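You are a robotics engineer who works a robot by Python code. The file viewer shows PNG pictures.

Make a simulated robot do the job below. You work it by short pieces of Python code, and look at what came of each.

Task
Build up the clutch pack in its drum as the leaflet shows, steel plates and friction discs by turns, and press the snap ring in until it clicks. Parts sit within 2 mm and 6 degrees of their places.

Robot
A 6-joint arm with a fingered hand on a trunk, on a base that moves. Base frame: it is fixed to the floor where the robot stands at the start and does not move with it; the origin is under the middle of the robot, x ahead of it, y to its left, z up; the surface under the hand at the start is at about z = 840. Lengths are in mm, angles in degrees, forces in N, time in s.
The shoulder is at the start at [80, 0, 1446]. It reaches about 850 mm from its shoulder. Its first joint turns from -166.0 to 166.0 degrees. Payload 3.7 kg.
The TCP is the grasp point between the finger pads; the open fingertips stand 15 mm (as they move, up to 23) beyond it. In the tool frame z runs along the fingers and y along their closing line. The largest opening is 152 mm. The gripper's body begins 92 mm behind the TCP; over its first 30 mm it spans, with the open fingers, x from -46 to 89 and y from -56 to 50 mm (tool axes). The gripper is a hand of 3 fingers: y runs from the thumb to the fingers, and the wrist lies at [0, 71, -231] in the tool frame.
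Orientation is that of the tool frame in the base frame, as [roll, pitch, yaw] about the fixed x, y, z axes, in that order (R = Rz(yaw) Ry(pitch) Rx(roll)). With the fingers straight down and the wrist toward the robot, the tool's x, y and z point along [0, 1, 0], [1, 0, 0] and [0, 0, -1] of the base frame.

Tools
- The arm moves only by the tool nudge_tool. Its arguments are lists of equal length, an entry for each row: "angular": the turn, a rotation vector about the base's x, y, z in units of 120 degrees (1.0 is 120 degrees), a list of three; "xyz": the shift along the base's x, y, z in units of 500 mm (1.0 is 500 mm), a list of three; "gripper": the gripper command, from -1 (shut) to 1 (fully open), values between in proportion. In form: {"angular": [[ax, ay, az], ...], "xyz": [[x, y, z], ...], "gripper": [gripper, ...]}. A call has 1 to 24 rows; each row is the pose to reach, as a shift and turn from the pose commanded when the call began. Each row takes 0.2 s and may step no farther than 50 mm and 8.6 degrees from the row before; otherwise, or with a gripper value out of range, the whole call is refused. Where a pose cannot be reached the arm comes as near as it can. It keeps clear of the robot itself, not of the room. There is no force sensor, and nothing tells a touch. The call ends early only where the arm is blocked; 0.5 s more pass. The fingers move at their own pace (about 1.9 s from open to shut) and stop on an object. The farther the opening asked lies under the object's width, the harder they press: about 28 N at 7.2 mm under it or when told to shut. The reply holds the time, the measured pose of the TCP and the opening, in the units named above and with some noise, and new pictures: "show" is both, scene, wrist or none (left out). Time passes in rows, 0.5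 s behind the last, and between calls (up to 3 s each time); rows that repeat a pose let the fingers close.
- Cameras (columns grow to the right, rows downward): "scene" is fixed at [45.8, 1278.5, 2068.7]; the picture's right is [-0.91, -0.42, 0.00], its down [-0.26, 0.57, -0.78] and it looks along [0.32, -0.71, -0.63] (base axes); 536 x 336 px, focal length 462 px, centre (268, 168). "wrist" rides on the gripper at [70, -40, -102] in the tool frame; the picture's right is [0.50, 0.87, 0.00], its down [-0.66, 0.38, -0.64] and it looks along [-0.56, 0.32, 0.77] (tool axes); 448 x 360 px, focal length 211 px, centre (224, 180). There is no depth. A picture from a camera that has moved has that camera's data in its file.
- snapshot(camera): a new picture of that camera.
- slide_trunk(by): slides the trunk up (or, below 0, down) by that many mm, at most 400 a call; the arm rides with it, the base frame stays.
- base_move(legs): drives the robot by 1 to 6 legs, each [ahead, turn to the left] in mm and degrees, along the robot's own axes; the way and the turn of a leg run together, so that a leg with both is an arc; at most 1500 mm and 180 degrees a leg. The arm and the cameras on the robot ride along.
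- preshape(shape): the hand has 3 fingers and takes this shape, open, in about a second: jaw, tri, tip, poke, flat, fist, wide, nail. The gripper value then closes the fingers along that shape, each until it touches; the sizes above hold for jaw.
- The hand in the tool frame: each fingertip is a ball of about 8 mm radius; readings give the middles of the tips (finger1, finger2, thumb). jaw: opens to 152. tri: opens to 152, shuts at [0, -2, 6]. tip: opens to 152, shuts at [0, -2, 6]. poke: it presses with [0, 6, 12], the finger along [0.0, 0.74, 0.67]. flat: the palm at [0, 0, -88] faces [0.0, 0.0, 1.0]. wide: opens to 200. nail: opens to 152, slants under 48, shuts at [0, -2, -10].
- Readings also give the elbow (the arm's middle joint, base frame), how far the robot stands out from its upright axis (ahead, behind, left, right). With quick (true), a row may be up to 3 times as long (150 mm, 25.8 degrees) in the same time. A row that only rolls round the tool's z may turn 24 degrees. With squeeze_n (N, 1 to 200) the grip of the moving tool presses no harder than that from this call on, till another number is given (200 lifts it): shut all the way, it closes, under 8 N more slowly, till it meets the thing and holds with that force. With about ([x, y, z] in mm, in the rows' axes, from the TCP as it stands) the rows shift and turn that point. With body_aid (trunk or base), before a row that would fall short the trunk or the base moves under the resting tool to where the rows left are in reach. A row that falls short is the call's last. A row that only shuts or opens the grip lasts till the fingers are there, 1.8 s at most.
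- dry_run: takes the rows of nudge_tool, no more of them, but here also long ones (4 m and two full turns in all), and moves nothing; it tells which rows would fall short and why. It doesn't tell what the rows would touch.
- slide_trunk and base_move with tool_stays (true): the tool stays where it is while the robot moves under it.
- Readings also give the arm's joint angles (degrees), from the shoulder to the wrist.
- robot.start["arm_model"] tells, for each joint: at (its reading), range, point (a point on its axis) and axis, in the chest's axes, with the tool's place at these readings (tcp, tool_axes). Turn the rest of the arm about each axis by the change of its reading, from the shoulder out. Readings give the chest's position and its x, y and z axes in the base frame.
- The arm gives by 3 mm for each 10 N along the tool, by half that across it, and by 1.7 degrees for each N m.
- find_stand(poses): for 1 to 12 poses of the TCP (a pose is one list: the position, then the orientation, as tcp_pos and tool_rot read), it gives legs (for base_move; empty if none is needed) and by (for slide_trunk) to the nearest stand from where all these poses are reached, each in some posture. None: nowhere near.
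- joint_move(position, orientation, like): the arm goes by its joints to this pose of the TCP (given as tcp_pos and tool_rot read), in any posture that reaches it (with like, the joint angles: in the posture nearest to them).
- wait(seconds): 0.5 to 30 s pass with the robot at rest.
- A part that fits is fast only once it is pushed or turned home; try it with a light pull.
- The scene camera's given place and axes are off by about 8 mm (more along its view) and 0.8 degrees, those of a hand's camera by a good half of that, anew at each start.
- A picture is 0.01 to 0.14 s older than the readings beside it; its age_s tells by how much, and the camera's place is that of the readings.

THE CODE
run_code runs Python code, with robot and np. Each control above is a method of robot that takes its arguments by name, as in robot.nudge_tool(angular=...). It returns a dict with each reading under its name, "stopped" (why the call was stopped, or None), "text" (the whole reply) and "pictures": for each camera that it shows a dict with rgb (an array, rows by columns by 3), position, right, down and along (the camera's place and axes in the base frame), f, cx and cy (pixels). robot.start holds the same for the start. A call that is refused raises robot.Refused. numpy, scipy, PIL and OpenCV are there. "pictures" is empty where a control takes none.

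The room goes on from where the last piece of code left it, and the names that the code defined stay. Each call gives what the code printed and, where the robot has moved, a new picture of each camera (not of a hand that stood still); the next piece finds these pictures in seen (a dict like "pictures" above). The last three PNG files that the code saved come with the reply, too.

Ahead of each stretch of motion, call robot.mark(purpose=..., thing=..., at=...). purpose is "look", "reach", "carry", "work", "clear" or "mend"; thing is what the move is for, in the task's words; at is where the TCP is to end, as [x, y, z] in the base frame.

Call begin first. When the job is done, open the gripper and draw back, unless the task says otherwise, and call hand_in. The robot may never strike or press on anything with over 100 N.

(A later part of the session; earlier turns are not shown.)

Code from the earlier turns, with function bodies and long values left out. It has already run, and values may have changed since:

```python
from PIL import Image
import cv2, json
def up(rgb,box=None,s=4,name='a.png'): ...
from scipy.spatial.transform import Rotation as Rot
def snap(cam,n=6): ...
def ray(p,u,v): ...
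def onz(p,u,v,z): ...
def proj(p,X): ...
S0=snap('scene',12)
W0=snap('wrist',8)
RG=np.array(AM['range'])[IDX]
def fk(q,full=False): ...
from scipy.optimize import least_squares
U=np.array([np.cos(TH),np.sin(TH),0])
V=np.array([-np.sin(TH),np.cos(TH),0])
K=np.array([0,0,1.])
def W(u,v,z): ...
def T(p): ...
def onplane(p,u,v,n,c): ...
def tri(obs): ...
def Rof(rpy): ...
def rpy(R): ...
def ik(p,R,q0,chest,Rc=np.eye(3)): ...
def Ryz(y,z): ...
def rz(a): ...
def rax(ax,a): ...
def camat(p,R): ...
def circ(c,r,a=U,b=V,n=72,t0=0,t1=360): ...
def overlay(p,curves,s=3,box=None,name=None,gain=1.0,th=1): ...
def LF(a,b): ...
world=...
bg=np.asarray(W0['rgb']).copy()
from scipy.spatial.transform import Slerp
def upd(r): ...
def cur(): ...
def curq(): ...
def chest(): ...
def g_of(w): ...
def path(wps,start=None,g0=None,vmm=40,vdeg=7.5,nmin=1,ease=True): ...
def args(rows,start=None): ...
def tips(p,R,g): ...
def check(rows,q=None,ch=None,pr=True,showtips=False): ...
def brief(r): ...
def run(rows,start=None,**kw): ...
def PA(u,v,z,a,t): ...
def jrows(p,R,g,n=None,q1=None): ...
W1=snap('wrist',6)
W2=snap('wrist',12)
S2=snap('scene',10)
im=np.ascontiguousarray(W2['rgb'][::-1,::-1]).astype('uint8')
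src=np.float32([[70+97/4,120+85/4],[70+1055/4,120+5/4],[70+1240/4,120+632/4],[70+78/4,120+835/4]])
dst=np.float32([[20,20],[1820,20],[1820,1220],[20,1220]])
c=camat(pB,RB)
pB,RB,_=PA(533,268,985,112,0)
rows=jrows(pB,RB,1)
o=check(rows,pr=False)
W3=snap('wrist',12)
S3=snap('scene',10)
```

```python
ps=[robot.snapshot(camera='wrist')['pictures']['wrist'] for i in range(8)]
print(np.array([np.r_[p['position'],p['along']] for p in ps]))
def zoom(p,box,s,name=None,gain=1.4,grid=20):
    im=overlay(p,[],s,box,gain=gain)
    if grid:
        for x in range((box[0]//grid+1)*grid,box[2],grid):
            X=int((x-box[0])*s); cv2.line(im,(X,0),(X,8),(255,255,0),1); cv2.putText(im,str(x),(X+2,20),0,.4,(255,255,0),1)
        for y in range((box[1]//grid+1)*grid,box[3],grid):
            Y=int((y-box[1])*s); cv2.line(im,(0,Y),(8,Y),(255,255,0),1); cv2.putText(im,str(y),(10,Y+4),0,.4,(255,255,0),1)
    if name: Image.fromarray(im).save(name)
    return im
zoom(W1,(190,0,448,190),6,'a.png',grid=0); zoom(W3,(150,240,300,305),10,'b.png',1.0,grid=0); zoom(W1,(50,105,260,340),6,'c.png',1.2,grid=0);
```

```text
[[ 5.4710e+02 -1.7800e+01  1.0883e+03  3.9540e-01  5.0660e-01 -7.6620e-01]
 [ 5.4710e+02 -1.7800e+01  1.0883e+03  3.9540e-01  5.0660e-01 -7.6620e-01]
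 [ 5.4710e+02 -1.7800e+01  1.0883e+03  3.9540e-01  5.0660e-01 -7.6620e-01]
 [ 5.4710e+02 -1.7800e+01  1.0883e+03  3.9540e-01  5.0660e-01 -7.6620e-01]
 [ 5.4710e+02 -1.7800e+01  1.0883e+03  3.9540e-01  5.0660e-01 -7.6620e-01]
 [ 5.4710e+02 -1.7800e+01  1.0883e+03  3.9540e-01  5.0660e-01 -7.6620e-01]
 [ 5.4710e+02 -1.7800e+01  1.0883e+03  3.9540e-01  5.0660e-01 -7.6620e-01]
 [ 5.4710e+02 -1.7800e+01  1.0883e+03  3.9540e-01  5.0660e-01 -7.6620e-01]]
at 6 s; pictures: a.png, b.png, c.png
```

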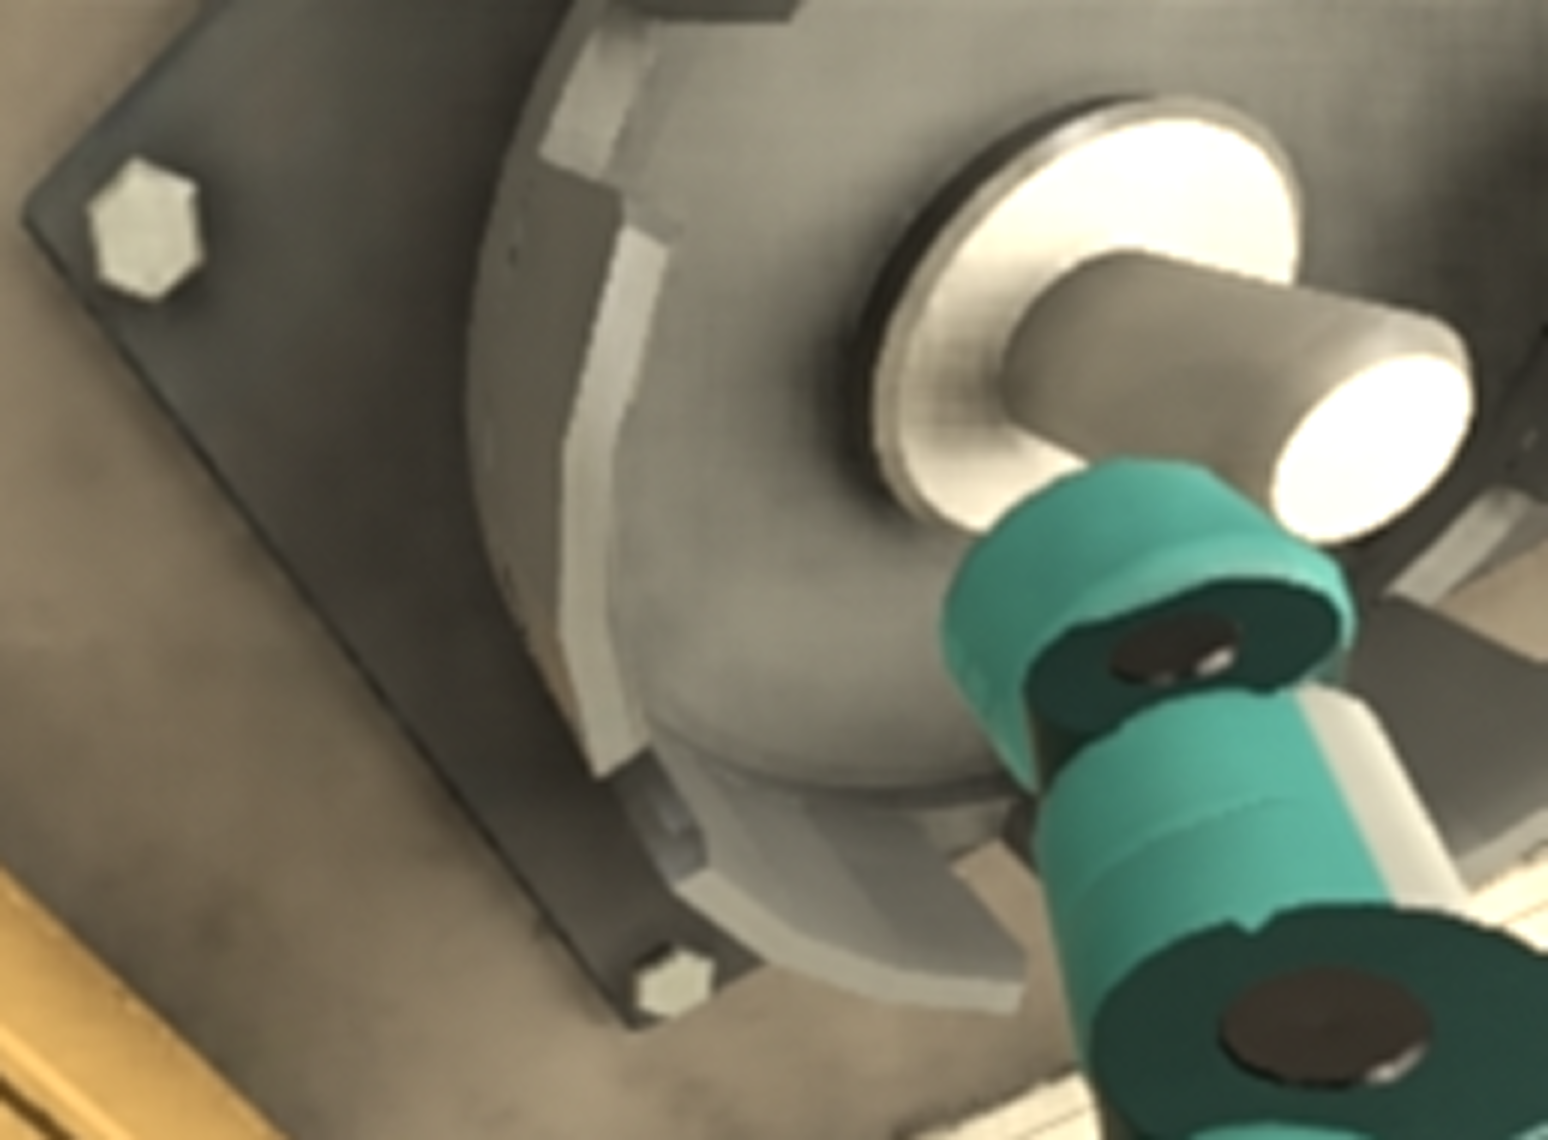

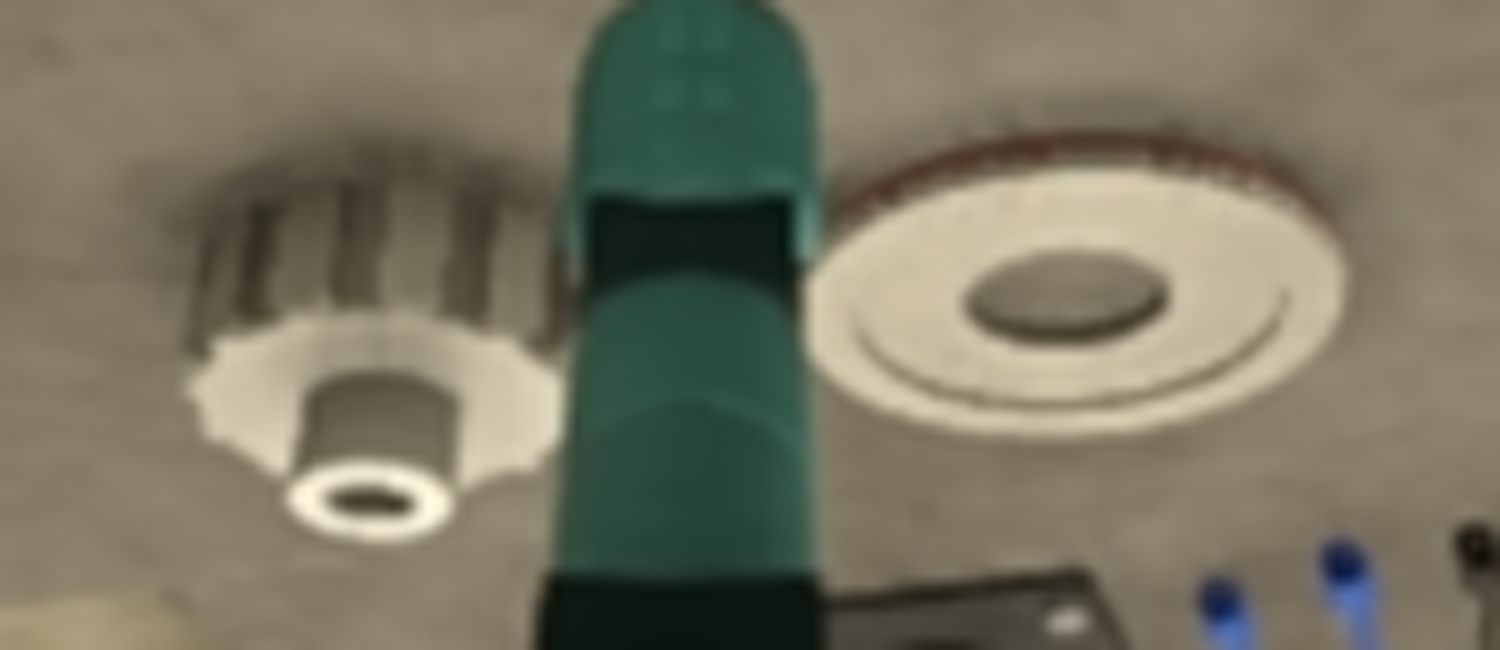

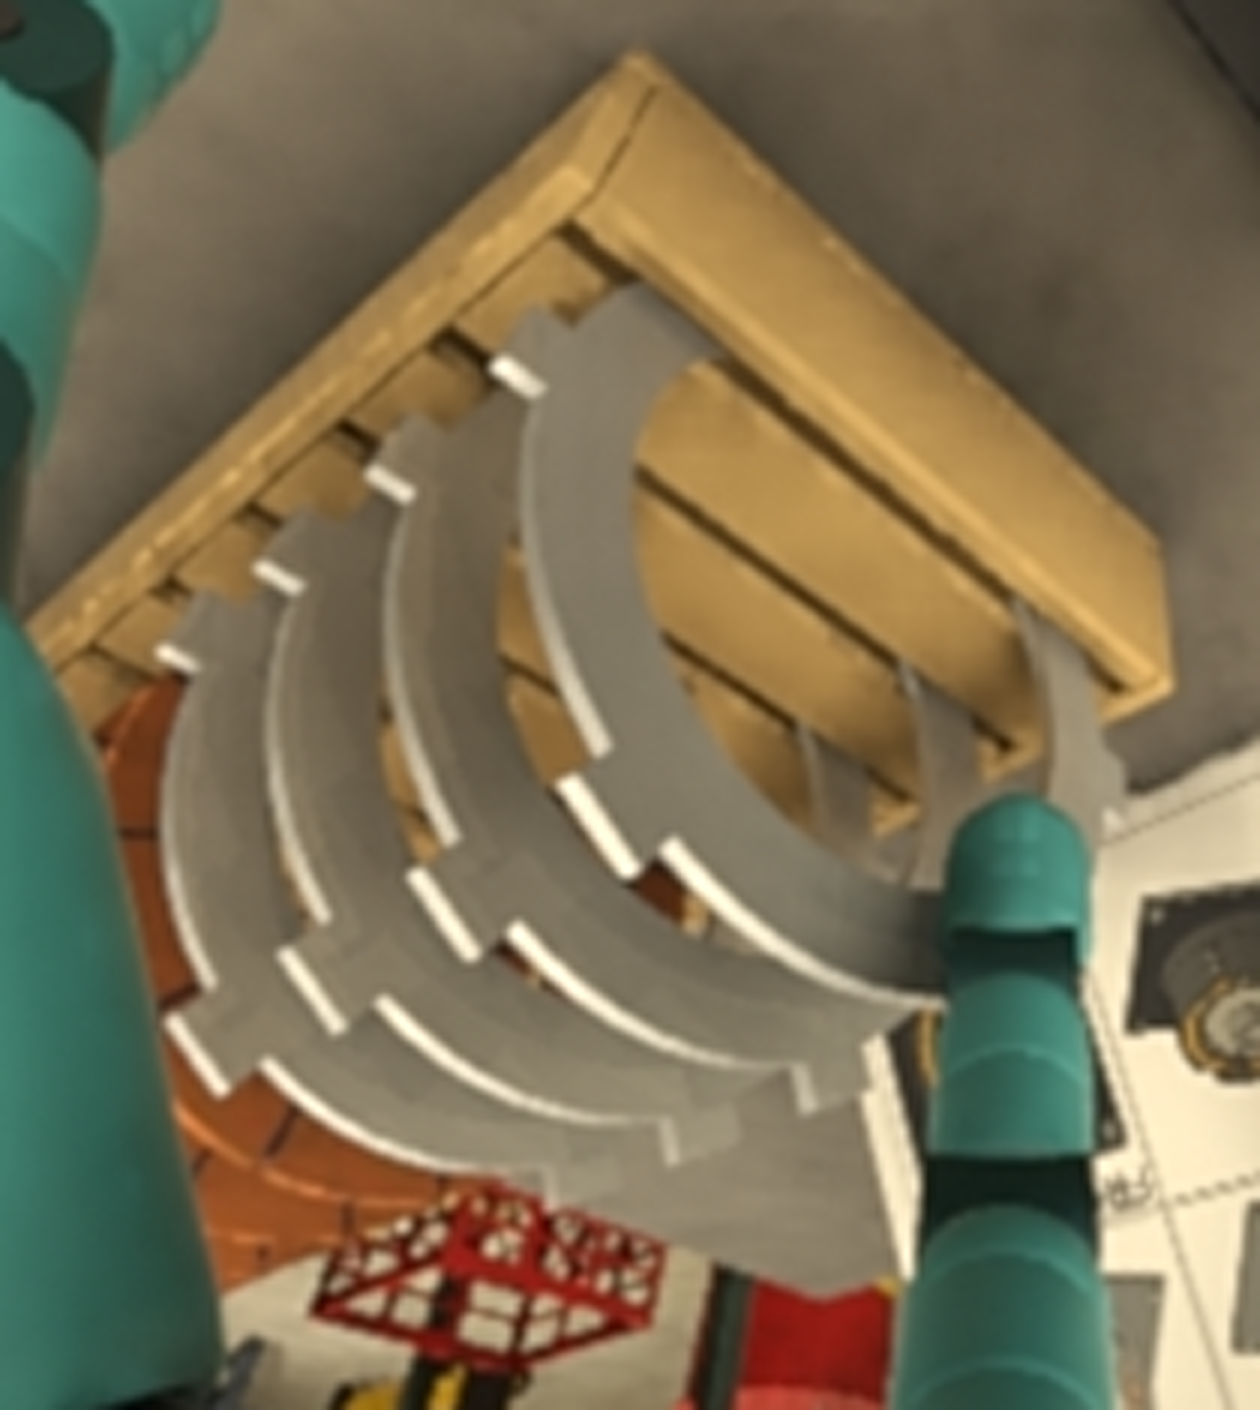

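```python
def camfix(p,e,dv=None):
    """apply mounting error e (shift in camera axes, rotvec deg in camera axes)"""
    M=np.stack([p['right'],p['down'],p['along']],1).astype(float); u_,_,vt=np.linalg.svd(M); M=u_@vt
    pos=np.array(p['position'],float)+M@e[:3]; M=M@Rot.from_rotvec(e[3:6],degrees=True).as_matrix()
    if dv is not None: pos=pos+dv[:3]; M=Rot.from_rotvec(dv[3:],degrees=True).as_matrix()@M
    q=dict(p); q.update(position=pos,right=M[:,0],down=M[:,1],along=M[:,2]); return q
views=dict(W0=W0,W1=W1,W2=W2,W3=W3,S=S0)
OB=[]
def add(view,off,s,d):
    for k,(a,b) in d.items(): OB.append((view,k,off[0]+a/s,off[1]+b/s))
add('W3',(110,0),6,{(30,-1,'o'):(344,1064),(30,-1,'i'):(356,1047),(30,1,'o'):(434,1122),(30,1,'i'):(446,1106),(90,-1,'o'):(724,1172),(90,-1,'i'):(718,1153),(90,1,'o'):(824,1152),(90,1,'i'):(818,1131),(150,-1,'o'):(1066,976),(150,-1,'i'):(1037,966),(150,1,'o'):(1121,872),(150,1,'i'):(1089,865),(210,-1,'o'):(1087,520),(210,-1,'i'):(1054,548),(210,1,'o'):(1000,408),(210,1,'i'):(960,437),(270,-1,'o'):(550,282),(270,-1,'i'):(562,331),(270,1,'o'):(396,342),(270,1,'i'):(412,380),(330,-1,'o'):(168,665),(330,-1,'i'):(200,678),(330,1,'o'):(174,795),(330,1,'i'):(197,795),'top':(654,864),('b',1,-1):(42,312),('b',-1,1):(1120,922)})
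add('W1',(190,0),6,{(210,1,'o'):(622,226),(210,1,'i'):(664,250),(270,-1,'o'):(596,778),(270,-1,'i'):(643,750),(270,1,'o'):(675,888),(270,1,'i'):(706,868),(330,-1,'o'):(1015,1013),(330,-1,'i'):(1022,985),'top':(1371,448),('b',-1,-1):(146,229),('b',1,-1):(674,983)})
add('W0',(180,0),5,{(210,1,'o'):(652,228),(210,1,'i'):(700,256),(270,-1,'o'):(608,765),(270,-1,'i'):(648,742),(270,1,'o'):(676,862),(270,1,'i'):(710,842),('b',-1,-1):(158,217),('b',1,-1):(650,900)})
add('S',(235,160),12,{'top':(421,220),('b',1,1):(80,398),('b',-1,1):(404,641),('b',-1,-1):(761,395)})
# free points
add('W1',(50,105),6,{'t1a':(567,785),'t1b':(630,873),'t1c':(497,365),'rk1':(1172,688)})
add('W0',(40,110),5,{'t1a':(441,846),'t1b':(503,936),'t1c':(386,405),'rk1':(1035,650)})
add('W3',(150,240),10,{'hubtop':(370,501),'pist':(1072,297)})
add('S',(145,160),8,{'hubtop':(199,354),'pist':(327,636)})
add('W3',(110,0),6,{'lf1':(136,1092)}); add('S',(195,70),10,{'lf1':(354,1140),'lf2':(72,438),'lf3':(838,85)})
OB+= [('W2','lf1',448-(70+45/4),360-(120+868/4))]
OB=[o for o in OB if o[1] not in('lf2','lf3')]
def drumpt(k,D):
    c=W(D[0],D[1],0)
    if k=='top': return c+K*D[8]
    if k[0]=='b': return c+rz(D[2])@(U*k[1]+V*k[2])*D[9]+K*D[10]
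    r=D[4] if k[2]=='i' else D[5]; a=np.radians(k[0]+D[2]+k[1]*(D[6] if k[2]=='i' else D[7]))
    return c+r*(np.cos(a)*U+np.sin(a)*V)+K*D[3]
def solve(D0):
    free=sorted({o[1] for o in OB if isinstance(o[1],str) and o[1]!='top'}); wv=[v for v in views if v[0]=='W']
    X0=[tri([(views[o[0]],o[2],o[3]) for o in OB if o[1]==k])[0] for k in free]
    def un(x):
        D=x[:11]; ew=x[11:17]; es=x[17:23]; dv=x[23:23+6*len(wv)].reshape(-1,6); X=x[23+6*len(wv):].reshape(-1,3)
        C={v:camfix(views[v],ew,dv[i]) for i,v in enumerate(wv)}; C['S']=camfix(views['S'],es); return D,ew,es,dv,dict(zip(free,X)),C
    def f(x):
        D,ew,es,dv,X,C=un(x); r=[]
        for v,k,a,b in OB: r+=list((proj(C[v],X[k] if k in X else drumpt(k,D))-[a,b])/0.35)
        return np.r_[r,ew/[3,3,4,.4,.4,.4],es/[6,6,10,.7,.7,.7],(dv/[.4,.4,.4,.1,.1,.1]).ravel()]
    s=least_squares(f,np.r_[D0,np.zeros(12+6*len(wv)),np.ravel(X0)],loss='soft_l1',f_scale=2)
    sd=np.sqrt(np.diag(np.linalg.inv(s.jac.T@s.jac)))
    D,ew,es,dv,X,C=un(s.x)
    print('D',D.round(2),'\nsd',sd[:11].round(2),'\new',ew.round(2),sd[11:17].round(2),'\nes',es.round(2),'\ndv',dv.round(2))
    for k in X: print(k,T(X[k]).round(1))
    res=s.fun[:2*len(OB)].reshape(-1,2)*.35; print('rms',np.sqrt((res**2).mean()),[(OB[i][:2],res[i].round(1).tolist()) for i in np.where(np.abs(res).max(1)>.8)[0]])
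    return D,ew,es,X,C
D,EW,ES,XF,CAM=solve([537,274,0,918,63,68,7,7,930,80,850])
```

```text
D [537.2  280.64   1.64 918.41  64.89  69.55   8.24   7.7  928.52  79.62
 850.47] 
sd [0.62 0.62 0.28 2.44 0.5  0.54 0.07 0.06 2.4  0.64 2.96] 
ew [ 3.48 -0.45  4.65  0.64  0.43 -0.08] [0.57 1.31 1.5  0.17 0.26 0.2 ] 
es [ 3.82  3.34 -7.51 -0.04 -0.32 -1.  ] 
dv [[-0.38  0.    0.42  0.14  0.02 -0.03]
 [ 0.53  0.15 -0.09  0.22 -0.03 -0.01]
 [ 0.   -0.27 -0.08 -0.08  0.02 -0.08]
 [-0.08  0.1  -0.2   0.17 -0.14  0.08]]
hubtop [708.1 626.4 887. ]
lf1 [694.  355.6 843. ]
pist [557.6 662.6 844.5]
rk1 [629.1 112.4 880.3]
t1a [513.9  98.2 963.9]
t1b [523.7 100.2 971.1]
t1c [484.3  98.4 914.7]
rms 0.7365440180681645 [(('W3', (210, 1, 'o')), [-1.3, -0.7]), (('W3', (330, -1, 'i')), [0.8, -0.5]), (('W3', (330, 1, 'i')), [1.4, 0.5]), (('W3', ('b', 1, -1)), [-0.0, 3.2]), (('W3', ('b', -1, 1)), [0.9, -3.5]), (('W1', (270, -1, 'i')), [-1.0, 0.5]), (('W1', ('b', -1, -1)), [-0.3, -3.0]), (('W1', ('b', 1, -1)), [1.4, -0.1]), (('W0', ('b', -1, -1)), [-0.0, -3.9]), (('W0', ('b', 1, -1)), [1.2, -0.1]), (('S', ('b', -1, -1)), [-0.0, 1.0])]
at 6 s; pictures: none, as the robot has not moved
```

```python
OB=[(v,('b%d%d'%k[1:] if isinstance(k,tuple) and k[0]=='b' else k),a,b) for v,k,a,b in OB]
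_dp=drumpt
def solve(D0,extra=None):
    cnt={}
    for o in OB: cnt[o[1]]=cnt.get(o[1],0)+1
    ob=[o for o in OB if not(isinstance(o[1],str) and cnt[o[1]]<2)]
    free=sorted({o[1] for o in ob if isinstance(o[1],str) and o[1]!='top'}); wv=[v for v in views if v[0]=='W']
    X0=[tri([(views[o[0]],o[2],o[3]) for o in ob if o[1]==k])[0] for k in free]
    def un(x):
        D=x[:9]; ew=x[9:15]; es=x[15:21]; dv=x[21:21+6*len(wv)].reshape(-1,6); X=x[21+6*len(wv):].reshape(-1,3)
        C={v:camfix(views[v],ew,dv[i]) for i,v in enumerate(wv)}; C['S']=camfix(views['S'],es); return D,ew,es,dv,dict(zip(free,X)),C
    def f(x):
        D,ew,es,dv,X,C=un(x); r=[]
        for v,k,a,b in ob: r+=list((proj(C[v],X[k] if k in X else drumpt(k,D))-[a,b])/0.35)
        return np.r_[r,ew/[3,3,4,.4,.4,.4],es/[6,6,10,.7,.7,.7],(dv/[.4,.4,.4,.1,.1,.1]).ravel()]
    s=least_squares(f,np.r_[D0,np.zeros(12+6*len(wv)),np.ravel(X0)],loss='soft_l1',f_scale=2)
    sd=np.sqrt(np.diag(np.linalg.inv(s.jac.T@s.jac)))
    D,ew,es,dv,X,C=un(s.x)
    print('D',D.round(2),'\nsd',sd[:9].round(2),'\new',ew.round(2),sd[9:15].round(2),'\nes',es.round(2),'\ndv',dv.round(2))
    for k in X: print(k,T(X[k]).round(1))
    res=s.fun[:2*len(ob)].reshape(-1,2)*.35; print('rms',np.sqrt((res**2).mean()),[(ob[i][:2],res[i].round(1).tolist()) for i in np.where(np.abs(res).max(1)>.8)[0]])
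    return D,ew,es,X,C
D,EW,ES,XF,CAM=solve(D[:9])
def drumcurves(D):
    c=W(D[0],D[1],0); cv=[circ(c+K*D[3],D[4]),circ(c+K*D[3],D[5]),circ(c+K*D[8],7.5)]
    for a in range(30,360,60):
        for s in (-1,1): cv.append((np.array([drumpt((a,s,'i'),D),drumpt((a,s,'o'),D)]),(255,0,0)))
    return cv
c=W(D[0],D[1],0)
overlay(CAM['W3'],drumcurves(D)+[(circ(c+K*862,D[4]),(0,200,255)),(circ(c+K*876,22),(255,0,255))],6,(110,0,340,220),'a.png',1.3)
overlay(CAM['W1'],drumcurves(D)+[(circ(c+K*862,D[4]),(0,200,255)),(circ(c+K*876,22),(255,0,255))],5,(190,0,448,190),'b.png',1.3);
```

```text
D [537.32 280.41   1.45 921.18  65.01  69.63   8.3    7.76 930.35] 
sd [0.66 0.64 0.25 2.65 0.59 0.63 0.06 0.06 2.56] 
ew [ 4.54 -0.75  2.23 -0.12  0.03  0.  ] [0.57 1.29 1.48 0.16 0.23 0.18] 
es [ 0.99  2.69 -3.64  0.04 -0.23 -0.57] 
dv [[-0.3  -0.24  0.25 -0.03  0.02 -0.08]
 [ 0.36  0.32 -0.17  0.07 -0.03  0.01]
 [ 0.02 -0.09 -0.   -0.02 -0.   -0.03]
 [-0.06  0.02 -0.07  0.01  0.    0.08]]
b-1-1 [462.1 197.2 856.9]
b-11 [458.3 361.6 856.2]
b1-1 [615.6 200.7 857.4]
hubtop [709.9 624.8 893.8]
lf1 [694.9 354.6 847.5]
pist [560.1 661.9 850.9]
rk1 [629.1 111.  884.9]
t1a [513.2  98.5 967.6]
t1b [523.  100.6 974.8]
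t1c [484.   98.1 917.8]
rms 0.34192009227875403 [(('W3', (210, 1, 'o')), [-1.2, -0.7]), (('W3', (330, 1, 'i')), [1.4, 0.7]), (('W1', (270, -1, 'i')), [-1.1, 0.5])]
at 6 s; pictures: a.png, b.png
```

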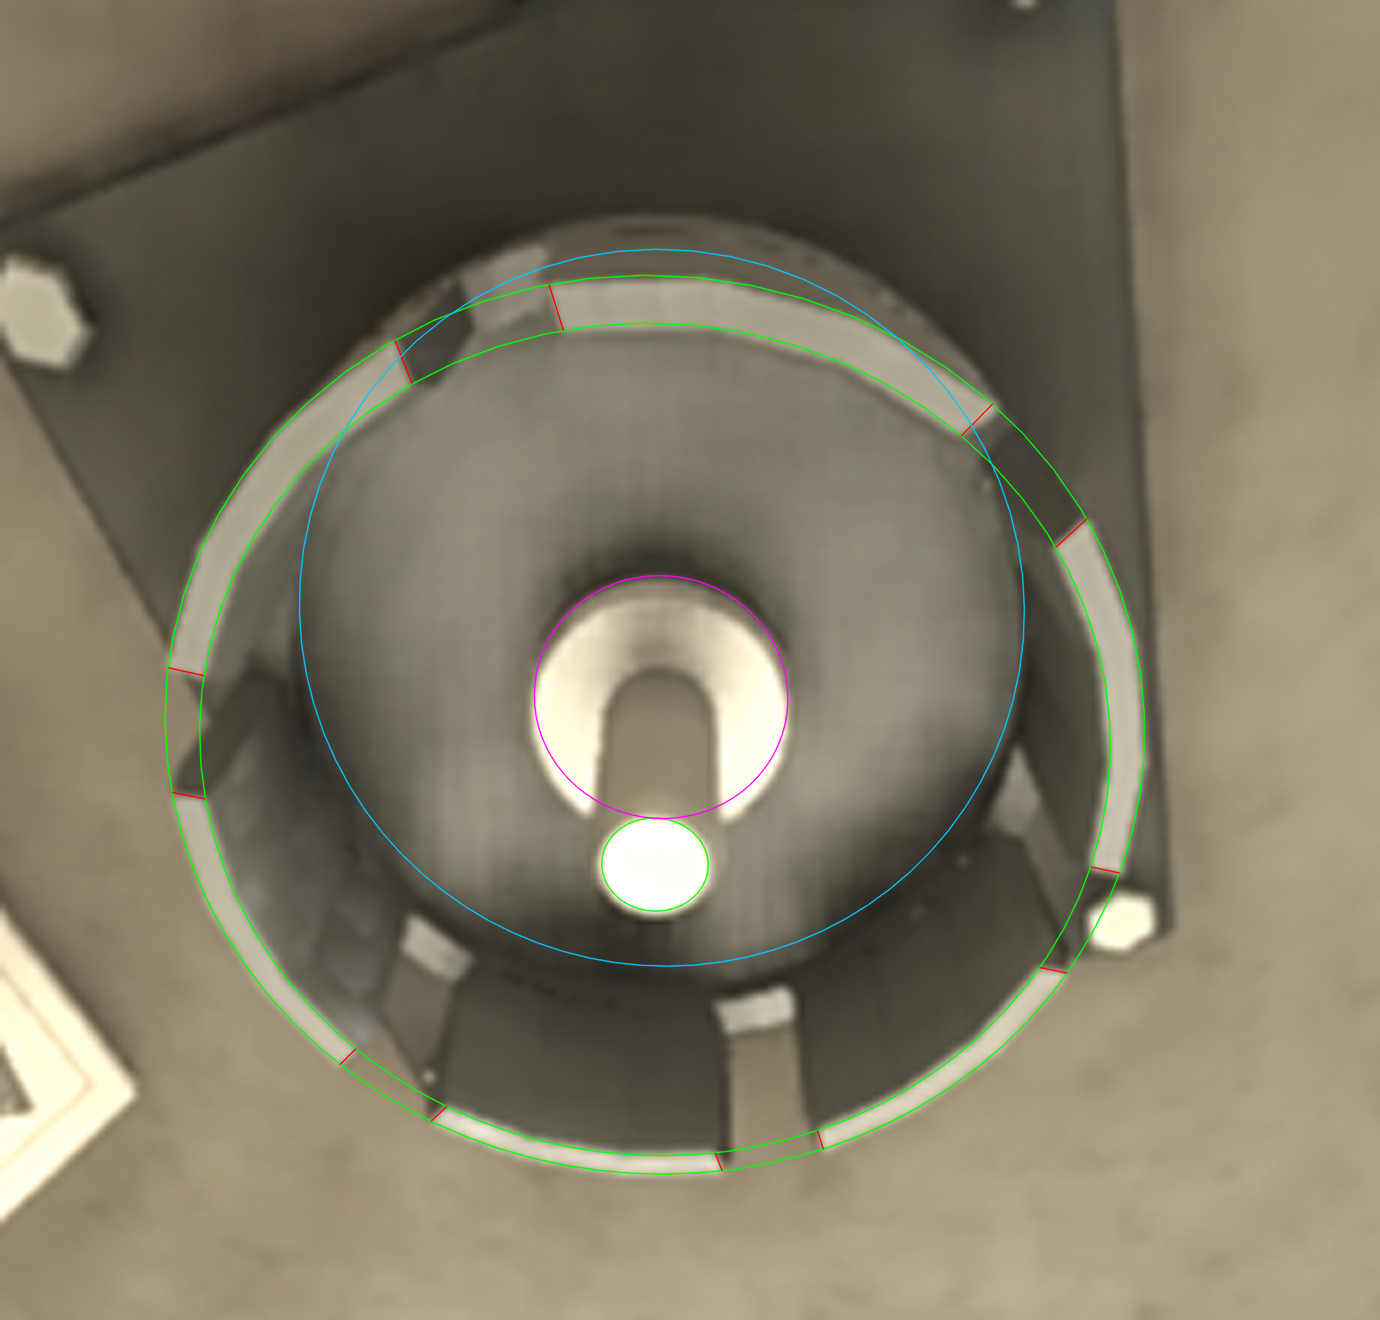

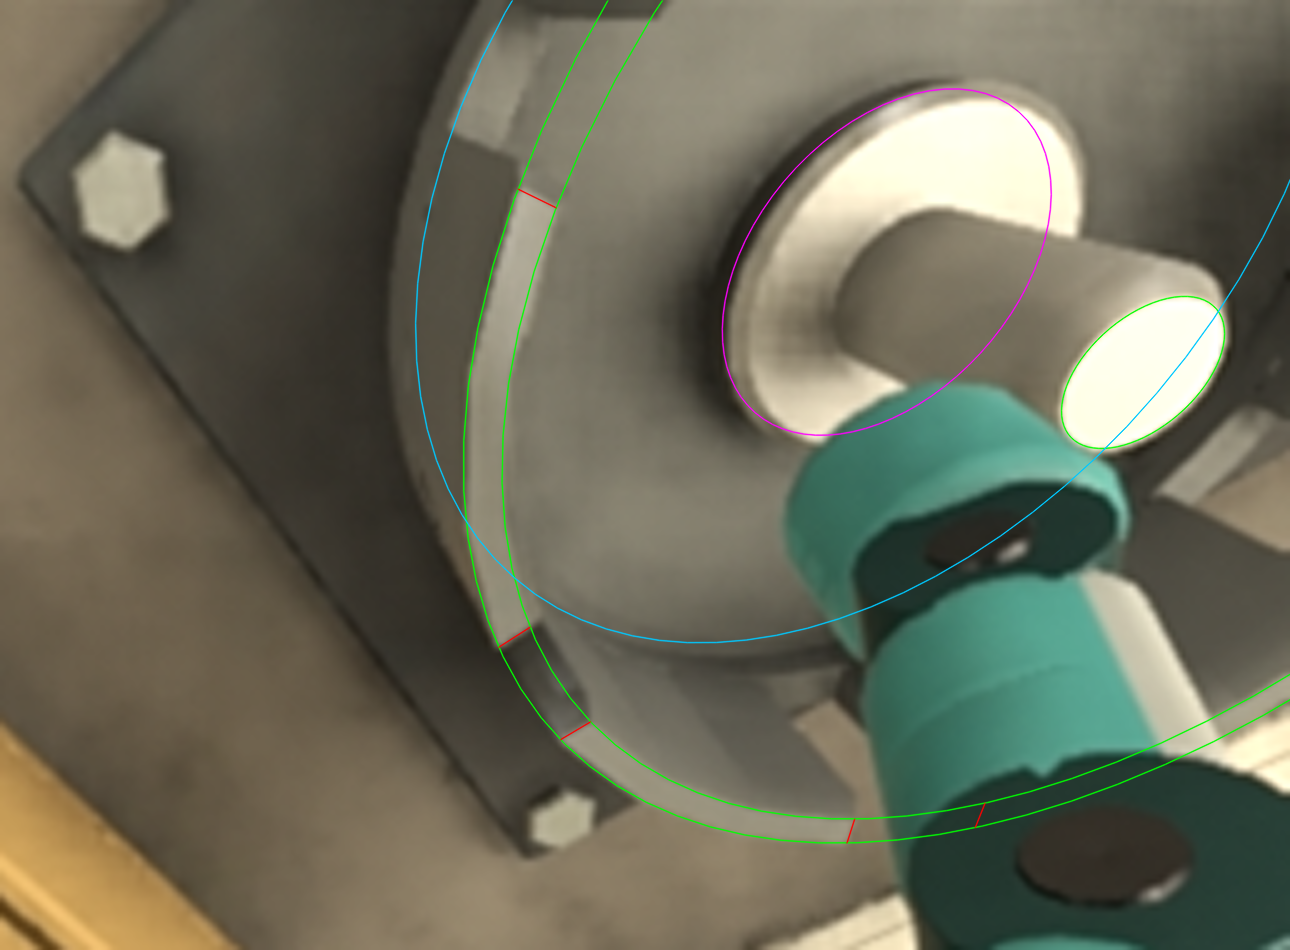

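```python
pz,Rz0,ptz=fk(np.zeros(6),True); print(pz,Rz0.round(3),ptz.round(1))
WT=Rz0.T@(ptz[4]-pz); print('wrist in tool',WT)
SH=np.array([80,0,0.]); e_=ptz[2]-ptz[1]; w_=ptz[4]-ptz[2]
L1=np.hypot(e_[0],e_[2]);L2=np.hypot(w_[0],w_[2]); a1=np.arctan2(e_[0],-e_[2]); a2=np.arctan2(w_[0],-w_[2])
def _ry(a): c,s=np.cos(a),np.sin(a); return np.array([[c,0,s],[0,1,0],[-s,0,c]])
def _rz(a): c,s=np.cos(a),np.sin(a); return np.array([[c,-s,0],[s,c,0],[0,0,1]])
def aik(p,R,c,Rc=np.eye(3)):
    pl=Rc.T@(p-c); Rl=Rc.T@R; w=pl+Rl@WT-SH
    q1=-np.arctan2(w[1],w[0]); h=np.hypot(w[0],w[1]); d=np.hypot(h,w[2])
    cs=(d*d-L1*L1-L2*L2)/(2*L1*L2)
    if abs(cs)>1: return []
    b=np.arccos(cs); q3=b+a1-a2; q2=np.arctan2(h,-w[2])-np.arctan2(L2*np.sin(b),L1+L2*np.cos(b))-a1
    M=(_rz(-q1)@_ry(-q2-q3)).T@Rl@Rz0.T
    out=[]
    for sg in (1,-1):
        be=sg*np.arccos(np.clip(M[2,2],-1,1)); al=np.arctan2(sg*M[1,2],sg*M[0,2]); ga=np.arctan2(sg*M[2,1],-sg*M[2,0])
        out.append(np.degrees([q1,q2,q3,-al,-be,-ga]))
    return out
def margin(q):
    m=np.minimum(q-RG[:,0],RG[:,1]-q); m[2]=min(q[2]-25,RG[2,1]-q[2]); return m.min()
print(aik(*cur(),*chest()),curq())
def mkchest(u,v,hd,z): return W(u,v,z),rz(hd-22.3)
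for (bu,bv,hd,z) in [(80,480,80.5,1300),(100,450,77.5,1280),(60,480,83,1250),(120,420,74,1300)]:
    ch=mkchest(bu,bv,hd,z); print(bu,bv,hd,z)
    for nm,pp in (('pist',W(560,662,856)),('hub',W(710,625,885)),('hubup',W(710,625,960)),('drum',W(537,280,930)),('drumup',W(537,280,990))):
        ok=[ya for ya in range(60,320,10) if any(margin(q)>5 for q in aik(pp,Ryz(rz(ya)@U,-K),*ch))]
        print('  ',nm,ok)
```

```text
[ 1.74056783e+02  2.19787885e-01 -8.25032670e+02] [[-0.     0.766  0.643]
 [ 1.     0.    -0.   ]
 [-0.     0.643 -0.766]] [[ 8.000e+01  5.000e-01  9.830e+01]
 [ 8.000e+01  4.000e-01  1.000e-01]
 [ 1.150e+02  4.000e-01 -3.413e+02]
 [ 8.000e+01  3.000e-01 -4.250e+02]
 [ 8.000e+01  3.000e-01 -6.030e+02]
 [ 8.000e+01  2.000e-01 -6.729e+02]]
wrist in tool [ 2.31496075e-02  7.07108694e+01 -2.30560802e+02]
[array([ -13.05634356,   37.37803803,   58.39016064,  -39.48837257,
        -88.50821102, -100.64676431]), array([-13.05634356,  37.37803803,  58.39016064, 140.51162743,
        88.50821102,  79.35323569])] [ -12.8   38.    57.1  -39.5  -87.9 -100.5]
80 480 80.5 1300
   pist [110, 120, 130, 140, 150, 160, 170, 180, 210, 220, 230, 240, 250, 260, 270, 280]
   hub [150, 160, 170, 200, 210, 220, 230]
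   hubup [130, 140, 150, 160, 170, 200, 210, 220, 230, 240]
   drum [70, 80, 90, 100, 110, 120, 130, 170, 180, 190, 200, 210, 220, 230]
   drumup [80, 90, 100, 110, 120, 130, 170, 180, 190, 200, 210]
100 450 77.5 1280
   pist [120, 130, 140, 150, 160, 170, 180, 210, 220, 230, 240, 250, 260, 270]
   hub [130, 140, 150, 160, 170, 210, 220, 230, 240, 250]
   hubup [110, 120, 130, 140, 150, 160, 170, 210, 220, 230, 240, 250, 260, 270]
   drum [90, 100, 110, 120, 130, 170, 180, 190, 200, 210]
   drumup [110, 120, 130, 170, 180, 190]
60 480 83 1250
   pist [110, 120, 130, 140, 150, 160, 170, 210, 220, 230, 240, 250, 260, 270]
   hub [160, 170, 200, 210]
   hubup [140, 150, 160, 170, 200, 210, 220, 230]
   drum [70, 80, 90, 100, 110, 120, 130, 170, 180, 190, 200, 210, 220]
   drumup [90, 100, 110, 120, 130, 170, 180, 190, 200, 210]
120 420 74 1300
   pist [120, 130, 140, 150, 160, 170, 180, 220, 230, 240, 250, 260, 270, 280]
   hub [120, 130, 140, 150, 160, 170, 180, 210, 220, 230, 240, 250, 260, 270]
   hubup [100, 110, 120, 130, 140, 150, 160, 170, 210, 220, 230, 240, 250, 260, 270, 280]
   drum [90, 100, 110, 120, 130, 170, 180, 190, 200, 210]
   drumup [120, 130, 170, 180]
at 6 s; pictures: none, as the robot has not moved
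```

```python
def dirv(a): return rz(a)@U
def rackpose(v,gam,sy,r=56,cu=553,cz=914):
    z=np.sin(np.radians(gam))*U-np.cos(np.radians(gam))*K
    return W(cu,v,cz)-z*(r+6),Ryz(sy*V,z)
def relpose(phi,tilt,up,r=56,h=938):
    d=-dirv(phi); z=d*np.cos(np.radians(tilt))-K*np.sin(np.radians(tilt))
    return W(537.3,280.4,h)-d*r-z*6,Ryz(up*K,z)
def pathmargin(poses,ch,n=6):
    best=(-99,None,None)
    for q in aik(*poses[0],*ch):
        m=margin(q); mx=0; qs=[q]
        for A,B in zip(poses[:-1],poses[1:]):
            sl=Slerp([0,1],Rot.from_matrix([A[1],B[1]]))
            for s in np.linspace(0,1,n+1)[1:]:
                c=aik(A[0]+(B[0]-A[0])*s,sl(s).as_matrix(),*ch)
                if not c: m=-99;break
                q2=min(c,key=lambda x:np.abs(x-q).max()); mx=max(mx,np.abs(q2-q).max()); q=q2; m=min(m,margin(q),abs(q[4])-8)
            qs.append(q)
            if m<-50: break
        if mx>60: m=-98
        if m>best[0]: best=(m,mx,qs)
    return best
res=[]
hd=77.5
for s in (-100,0,100,200):
  for z in (1150,1250,1350,1450):
    ch=mkchest(s*np.cos(np.radians(hd)),s*np.sin(np.radians(hd)),hd,z)
    for gam in (0,30,60,90):
      for sy in (1,-1):
        for phi in (120,150,180,210,240):
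          for up_ in (-1,1):
            rp=relpose(phi,18,up_)
            if not any(margin(q)>3 for q in aik(*rp,*ch)): continue
            m=99
            for v in (-190,98):
                g=rackpose(v,gam,sy); l=(g[0]+K*50,g[1])
                m=min(m,pathmargin([g,l,(rp[0]+K*60,rp[1]),rp],ch,4)[0])
                if m<0: break
            if m>0: res.append((round(m,1),s,z,gam,sy,phi,up_,round(np.degrees(Rot.from_matrix(rp[1]@g[1].T).magnitude()))))
res.sort(reverse=True)
print([r for r in res if r[6]==-1][:40]); print([r for r in res if r[6]==1][:25])
```

```text
[(np.float64(28.3), 0, 1350, 60, 1, 180, -1, 91), (np.float64(26.7), -100, 1350, 60, 1, 180, -1, 91), (np.float64(24.0), -100, 1250, 90, -1, 240, -1, 97), (np.float64(23.5), 100, 1350, 60, 1, 150, -1, 82), (np.float64(22.3), -100, 1350, 60, -1, 240, -1, 82), (np.float64(22.0), -100, 1350, 90, -1, 240, -1, 97), (np.float64(20.7), 0, 1250, 90, -1, 240, -1, 97), (np.float64(20.1), 200, 1350, 60, 1, 150, -1, 82), (np.float64(18.6), 0, 1450, 30, 1, 180, -1, 97), (np.float64(18.0), 200, 1350, 30, 1, 150, -1, 82), (np.float64(17.8), -100, 1250, 60, 1, 180, -1, 91), (np.float64(16.5), 0, 1250, 60, 1, 150, -1, 82), (np.float64(16.5), -100, 1150, 90, -1, 240, -1, 97), (np.float64(15.1), 0, 1250, 60, 1, 180, -1, 91), (np.float64(15.0), -100, 1150, 90, 1, 180, -1, 91), (np.float64(14.9), -100, 1150, 90, 1, 150, -1, 91), (np.float64(14.8), -100, 1250, 60, -1, 240, -1, 82), (np.float64(14.7), 100, 1450, 30, 1, 180, -1, 97), (np.float64(14.5), -100, 1250, 90, 1, 180, -1, 91), (np.float64(14.3), 0, 1450, 60, 1, 180, -1, 91), (np.float64(14.1), 0, 1350, 60, -1, 240, -1, 82), (np.float64(14.1), 0, 1350, 60, -1, 210, -1, 82), (np.float64(12.7), 0, 1150, 90, -1, 240, -1, 97), (np.float64(12.3), 100, 1350, 30, 1, 180,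 -1, 97), (np.float64(12.3), 100, 1350, 30, 1, 150, -1, 82), (np.float64(12.2), 100, 1150, 90, -1, 240, -1, 97), (np.float64(11.9), 100, 1250, 90, -1, 210, -1, 91), (np.float64(11.8), 200, 1450, 30, 1, 150, -1, 82), (np.float64(11.7), 0, 1150, 90, 1, 150, -1, 91), (np.float64(11.6), 100, 1250, 90, -1, 240, -1, 97), (np.float64(11.4), -100, 1350, 90, 1, 180, -1, 91), (np.float64(10.1), 200, 1250, 60, 1, 120, -1, 82), (np.float64(10.1), -100, 1150, 60, 1, 150, -1, 82), (np.float64(10.0), 100, 1250, 60, 1, 180, -1, 91), (np.float64(10.0), 100, 1250, 60, 1, 150, -1, 82), (np.float64(9.8), 100, 1350, 60, -1, 210, -1, 82), (np.float64(9.6), 0, 1350, 60, 1, 150, -1, 82), (np.float64(9.5), 200, 1350, 60, 1, 120, -1, 82), (np.float64(9.5), 200, 1350, 30, 1, 120, -1, 75), (np.float64(9.4), 0, 1250, 90, -1, 210, -1, 91)]
[(np.float64(30.6), -100, 1450, 60, -1, 210, 1, 106), (np.float64(30.6), -100, 1450, 60, -1, 180, 1, 91), (np.float64(29.3), -100, 1450, 60, -1, 240, 1, 125), (np.float64(25.2), -100, 1450, 60, 1, 240, 1, 82), (np.float64(25.2), -100, 1450, 60, 1, 210, 1, 82), (np.float64(25.2), -100, 1450, 60, 1, 180, 1, 91), (np.float64(22.1), -100, 1350, 60, -1, 210, 1, 106), (np.float64(22.0), -100, 1350, 90, -1, 210, 1, 100), (np.float64(21.0), -100, 1350, 90, -1, 180, 1, 91), (np.float64(21.0), -100, 1350, 60, -1, 180, 1, 91), (np.float64(20.6), -100, 1350, 90, -1, 240, 1, 113), (np.float64(19.7), 100, 1450, 30, 1, 180, 1, 97), (np.float64(19.2), 100, 1450, 30, 1, 210, 1, 82), (np.float64(18.6), -100, 1350, 60, -1, 240, 1, 125), (np.float64(17.5), 100, 1450, 30, 1, 240, 1, 75), (np.float64(17.2), 0, 1450, 60, -1, 240, 1, 125), (np.float64(17.2), 0, 1450, 60, -1, 210, 1, 106), (np.float64(17.2), 0, 1450, 60, -1, 180, 1, 91), (np.float64(17.2), 0, 1450, 60, -1, 150, 1, 82), (np.float64(17.2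), 0, 1450, 30, 1, 240, 1, 75), (np.float64(16.3), 0, 1450, 30, 1, 210, 1, 82), (np.float64(16.2), 100, 1450, 30, 1, 150, 1, 117), (np.float64(16.2), -100, 1450, 30, 1, 240, 1, 75), (np.float64(15.3), -100, 1450, 30, -1, 210, 1, 117), (np.float64(15.3), -100, 1450, 30, -1, 180, 1, 97)]
at 6 s; pictures: none, as the robot has not moved
```

```python
Sc=camfix(S3,ES)
cv=[circ(W(0,0,z),268) for z in (0,300)]+[(circ(W(100,449,z),r),(255,0,0)) for z,r in ((0,304),(300,304))]
cv+=[(np.array([W(u,-330,z),W(u,770,z)]),(255,255,0)) for u,z in ((350,0),(350,843))]
overlay(Sc,cv,4,(150,130,500,336),'a.png',1.5)
for nm,(a,b,z) in dict(leg=(363,273,0),str1=(337,222,200),str2=(232,306,200)).items(): print(nm,T(onz(Sc,a,b,z)).round(0))
```

```text
leg [ 395. -303.    0.]
str1 [ 637. -333.  200.]
str2 [607. 452. 200.]
at 6 s; pictures: a.png
```

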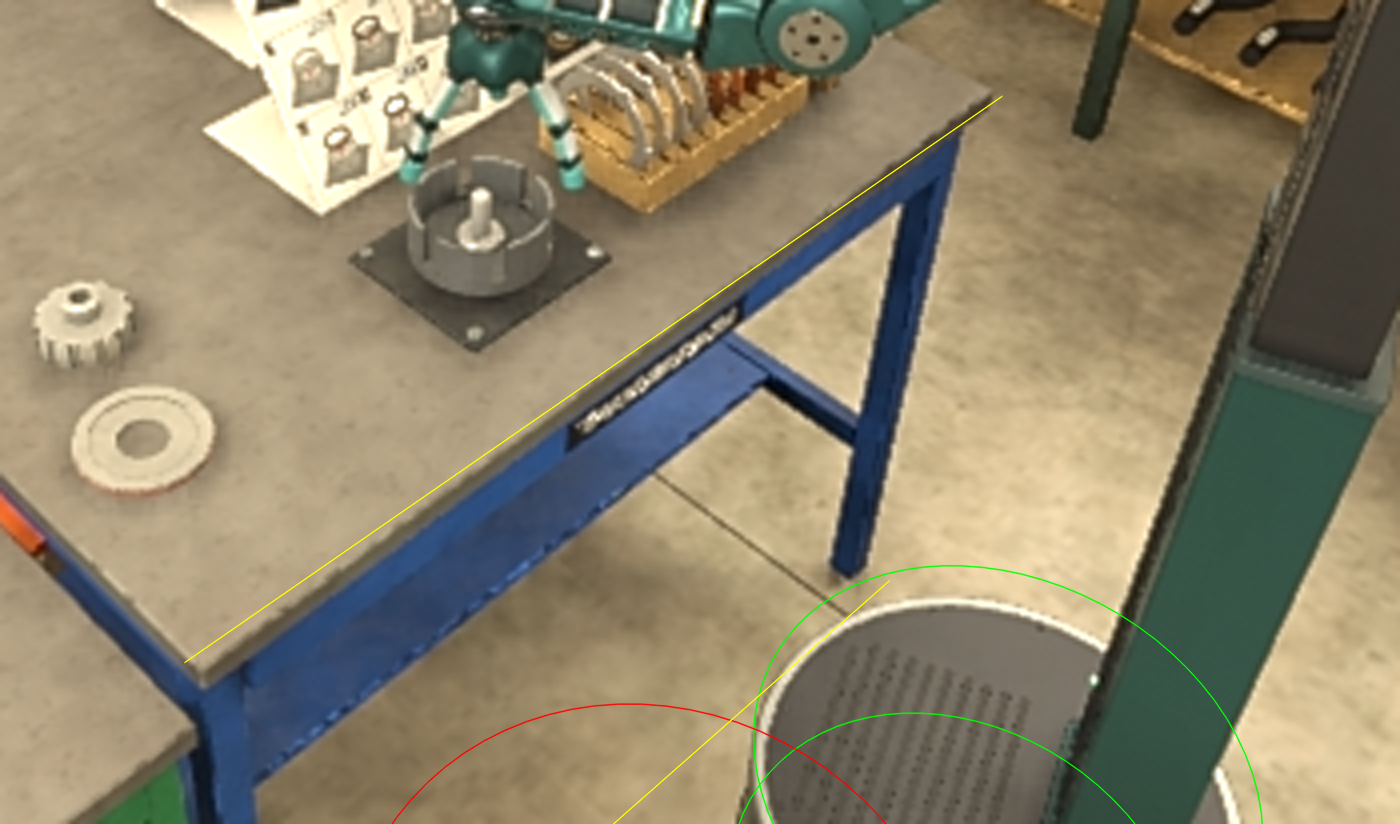

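```python
robot.mark(purpose='reach',thing='piston',at=W(560,662,856).tolist())
r=upd(robot.base_move(legs=[[0,55]],tool_stays=True)); brief(r); print(r['robot x, y, heading'],r['stands out'])
W4=snap('wrist',8)
if not r['stopped']:
    r=upd(robot.base_move(legs=[[440,0]])); brief(r); print(r['robot x, y, heading'],r['stands out'])
W5=snap('wrist',10); S5=snap('scene',8)
up(W5['rgb'],None,3,'a.png')
```

```text
t 14.2 stopped None uvz [531.8 272.7 984.8] rot [-179.9, 0.2, -157.5] w 152.1 q [50.1, 44.5, 0.0, 44.3, -39.0, -78.1, -102.4] chest [1.6, -1.4, 1474.7]
[-0.8, 1.6, 55.5] [477.0, 268.0, 304.0, 546.0]
t 17.4 stopped None uvz [628.8 711.4 985.7] rot [-179.9, 0.1, -157.6] w 152.1 q [50.0, 44.5, 0.0, 44.4, -39.0, -78.1, -102.4] chest [255.8, 371.5, 1476.3]
[249.3, 366.3, 55.1] [479.0, 268.0, 304.0, 546.0]
at 17 s; pictures: scene, wrist, a.png
```

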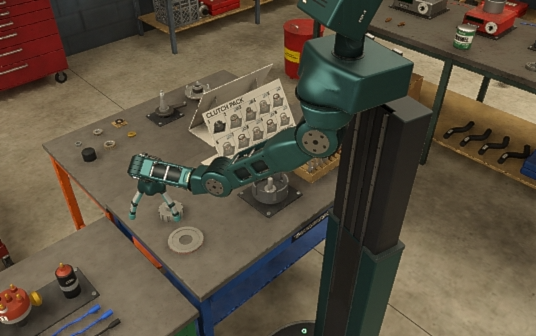

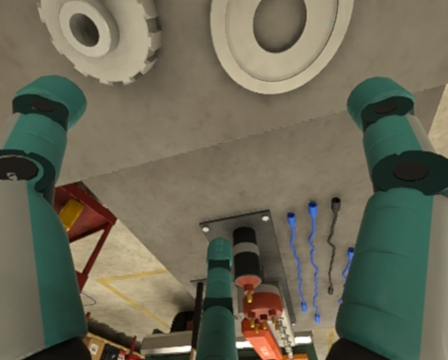

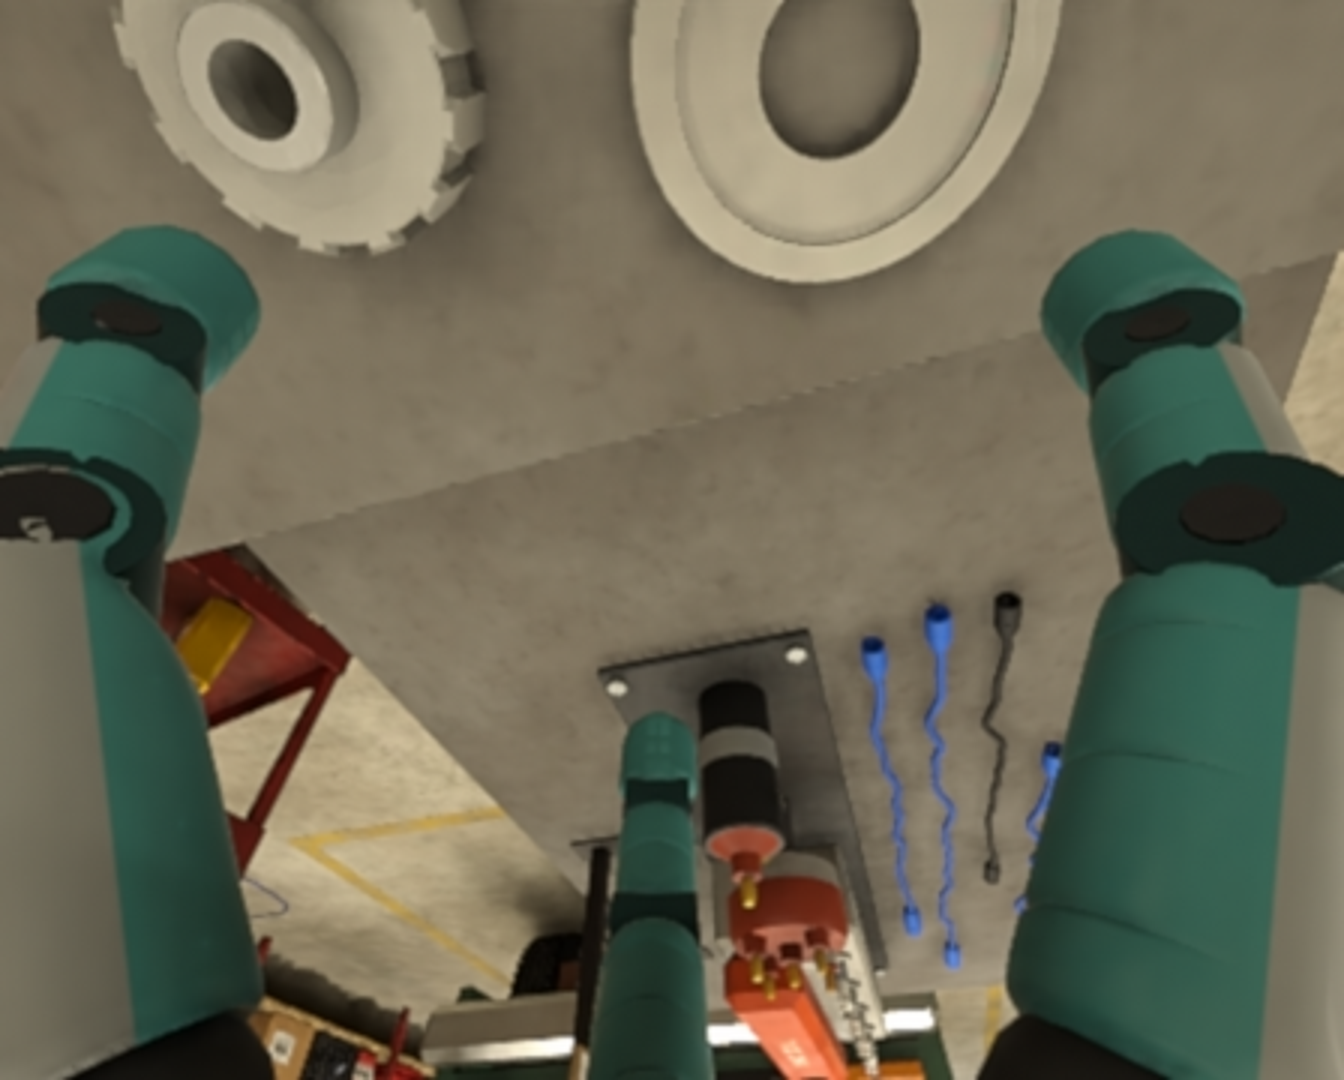

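```python
def Rdown(az): return Ryz(dirv(az),-K)
rows=path([(W(562,660,990),Rdown(122),1.0)]); o=check(rows,pr=False); print(o[-1])
r=run(rows)
W6=snap('wrist',10)
from scipy.ndimage import map_coordinates, gaussian_filter
def findedges(p,X,rng=3,pol=0,chan=None,thr=2.5):
    """X: ordered 3D points. returns kept mask, edge pixel positions, normals"""
    img=np.asarray(p['rgb'],float); g=img.mean(2) if chan is None else img@np.array(chan)
    x=proj(p,X); t=np.gradient(x,axis=0); t/=np.linalg.norm(t,axis=1)[:,None]+1e-9; n=np.stack([t[:,1],-t[:,0]],1)
    s=np.arange(-rng-.5,rng+.51,.125)
    pr=0
    for o in (-.7,0,.7):
        P_=x[:,None,:]+s[None,:,None]*n[:,None,:]+o*t[:,None,:]
        pr=pr+map_coordinates(g,[P_[...,1]-.5,P_[...,0]-.5],order=3,mode='nearest')/3
    d=pr[:,8:]-pr[:,:-8]; sc=s[4:-4]
    m=np.abs(d) if pol==0 else d*pol
    i=m.argmax(1); ok=(m.max(1)>thr)&(i>0)&(i<len(sc)-1)&(x[:,0]>2)&(x[:,0]<img.shape[1]-2)&(x[:,1]>2)&(x[:,1]<img.shape[0]-2)
    teal=(img[...,1]-img[...,0]>12).astype(np.uint8); teal=cv2.dilate(teal,np.ones((5,5),np.uint8))
    e=x+sc[i][:,None]*n
    ok&=teal[np.clip(e[:,1].astype(int),0,img.shape[0]-1),np.clip(e[:,0].astype(int),0,img.shape[1]-1)]==0
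    return ok,e,n
def edgefit(model,x0,rngs=(4,2,1.2),prior=None,verbose=True):
    """model(x)-> list of (cam, points[, pol[,chan]])"""
    x=np.array(x0,float)
    for rg in rngs:
        M=model(x); E=[findedges(m[0],m[1],rg,*m[2:]) for m in M]
        def f(y):
            r=[(((proj(m[0],m[1])-e)*n).sum(1))[ok] for m,(ok,e,n) in zip(model(y),E)]
            return np.r_[np.concatenate(r)/.3,prior(y) if prior else []]
        s=least_squares(f,x,loss='cauchy',f_scale=1.2); x=s.x
    if verbose:
        sd=np.sqrt(np.abs(np.diag(np.linalg.pinv(s.jac.T@s.jac)))); print('fit',x.round(2),'sd',sd.round(2),'n',[int(e[0].sum()) for e in E],'mad',(np.median(np.abs(s.fun))*.3).round(2))
    return x
C3,C5,C6=[camfix(w,EW) for w in (W3,W5,W6)]
def mp(x):
    out=[]
    for c in (C5,C6):
        out+=[(c,circ(W(x[0],x[1],x[2]),x[3])),(c,circ(W(x[0],x[1],x[4]),x[5],n=40))]
    return out
x0=[560,662,853,61,851,24]
overlay(C6,[m[1] for m in mp(x0)[:2]],5,(100,0,350,230),'a.png');
```

```text
(array([  51.559038  ,   28.97809459,   74.34546987,  -39.97432291,
        -96.39316189, -103.08706146]), np.float64(3.508754075717709e-13))
t 18.7 stopped None uvz [562.2 660.4 989.9] rot [179.9, 0.0, -170.3] w 152.1 q [51.5, 28.7, 0.0, 75.0, -40.0, -96.7, -103.2] chest [255.4, 370.6, 1475.3]
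at 19 s; pictures: scene, wrist, a.png
```

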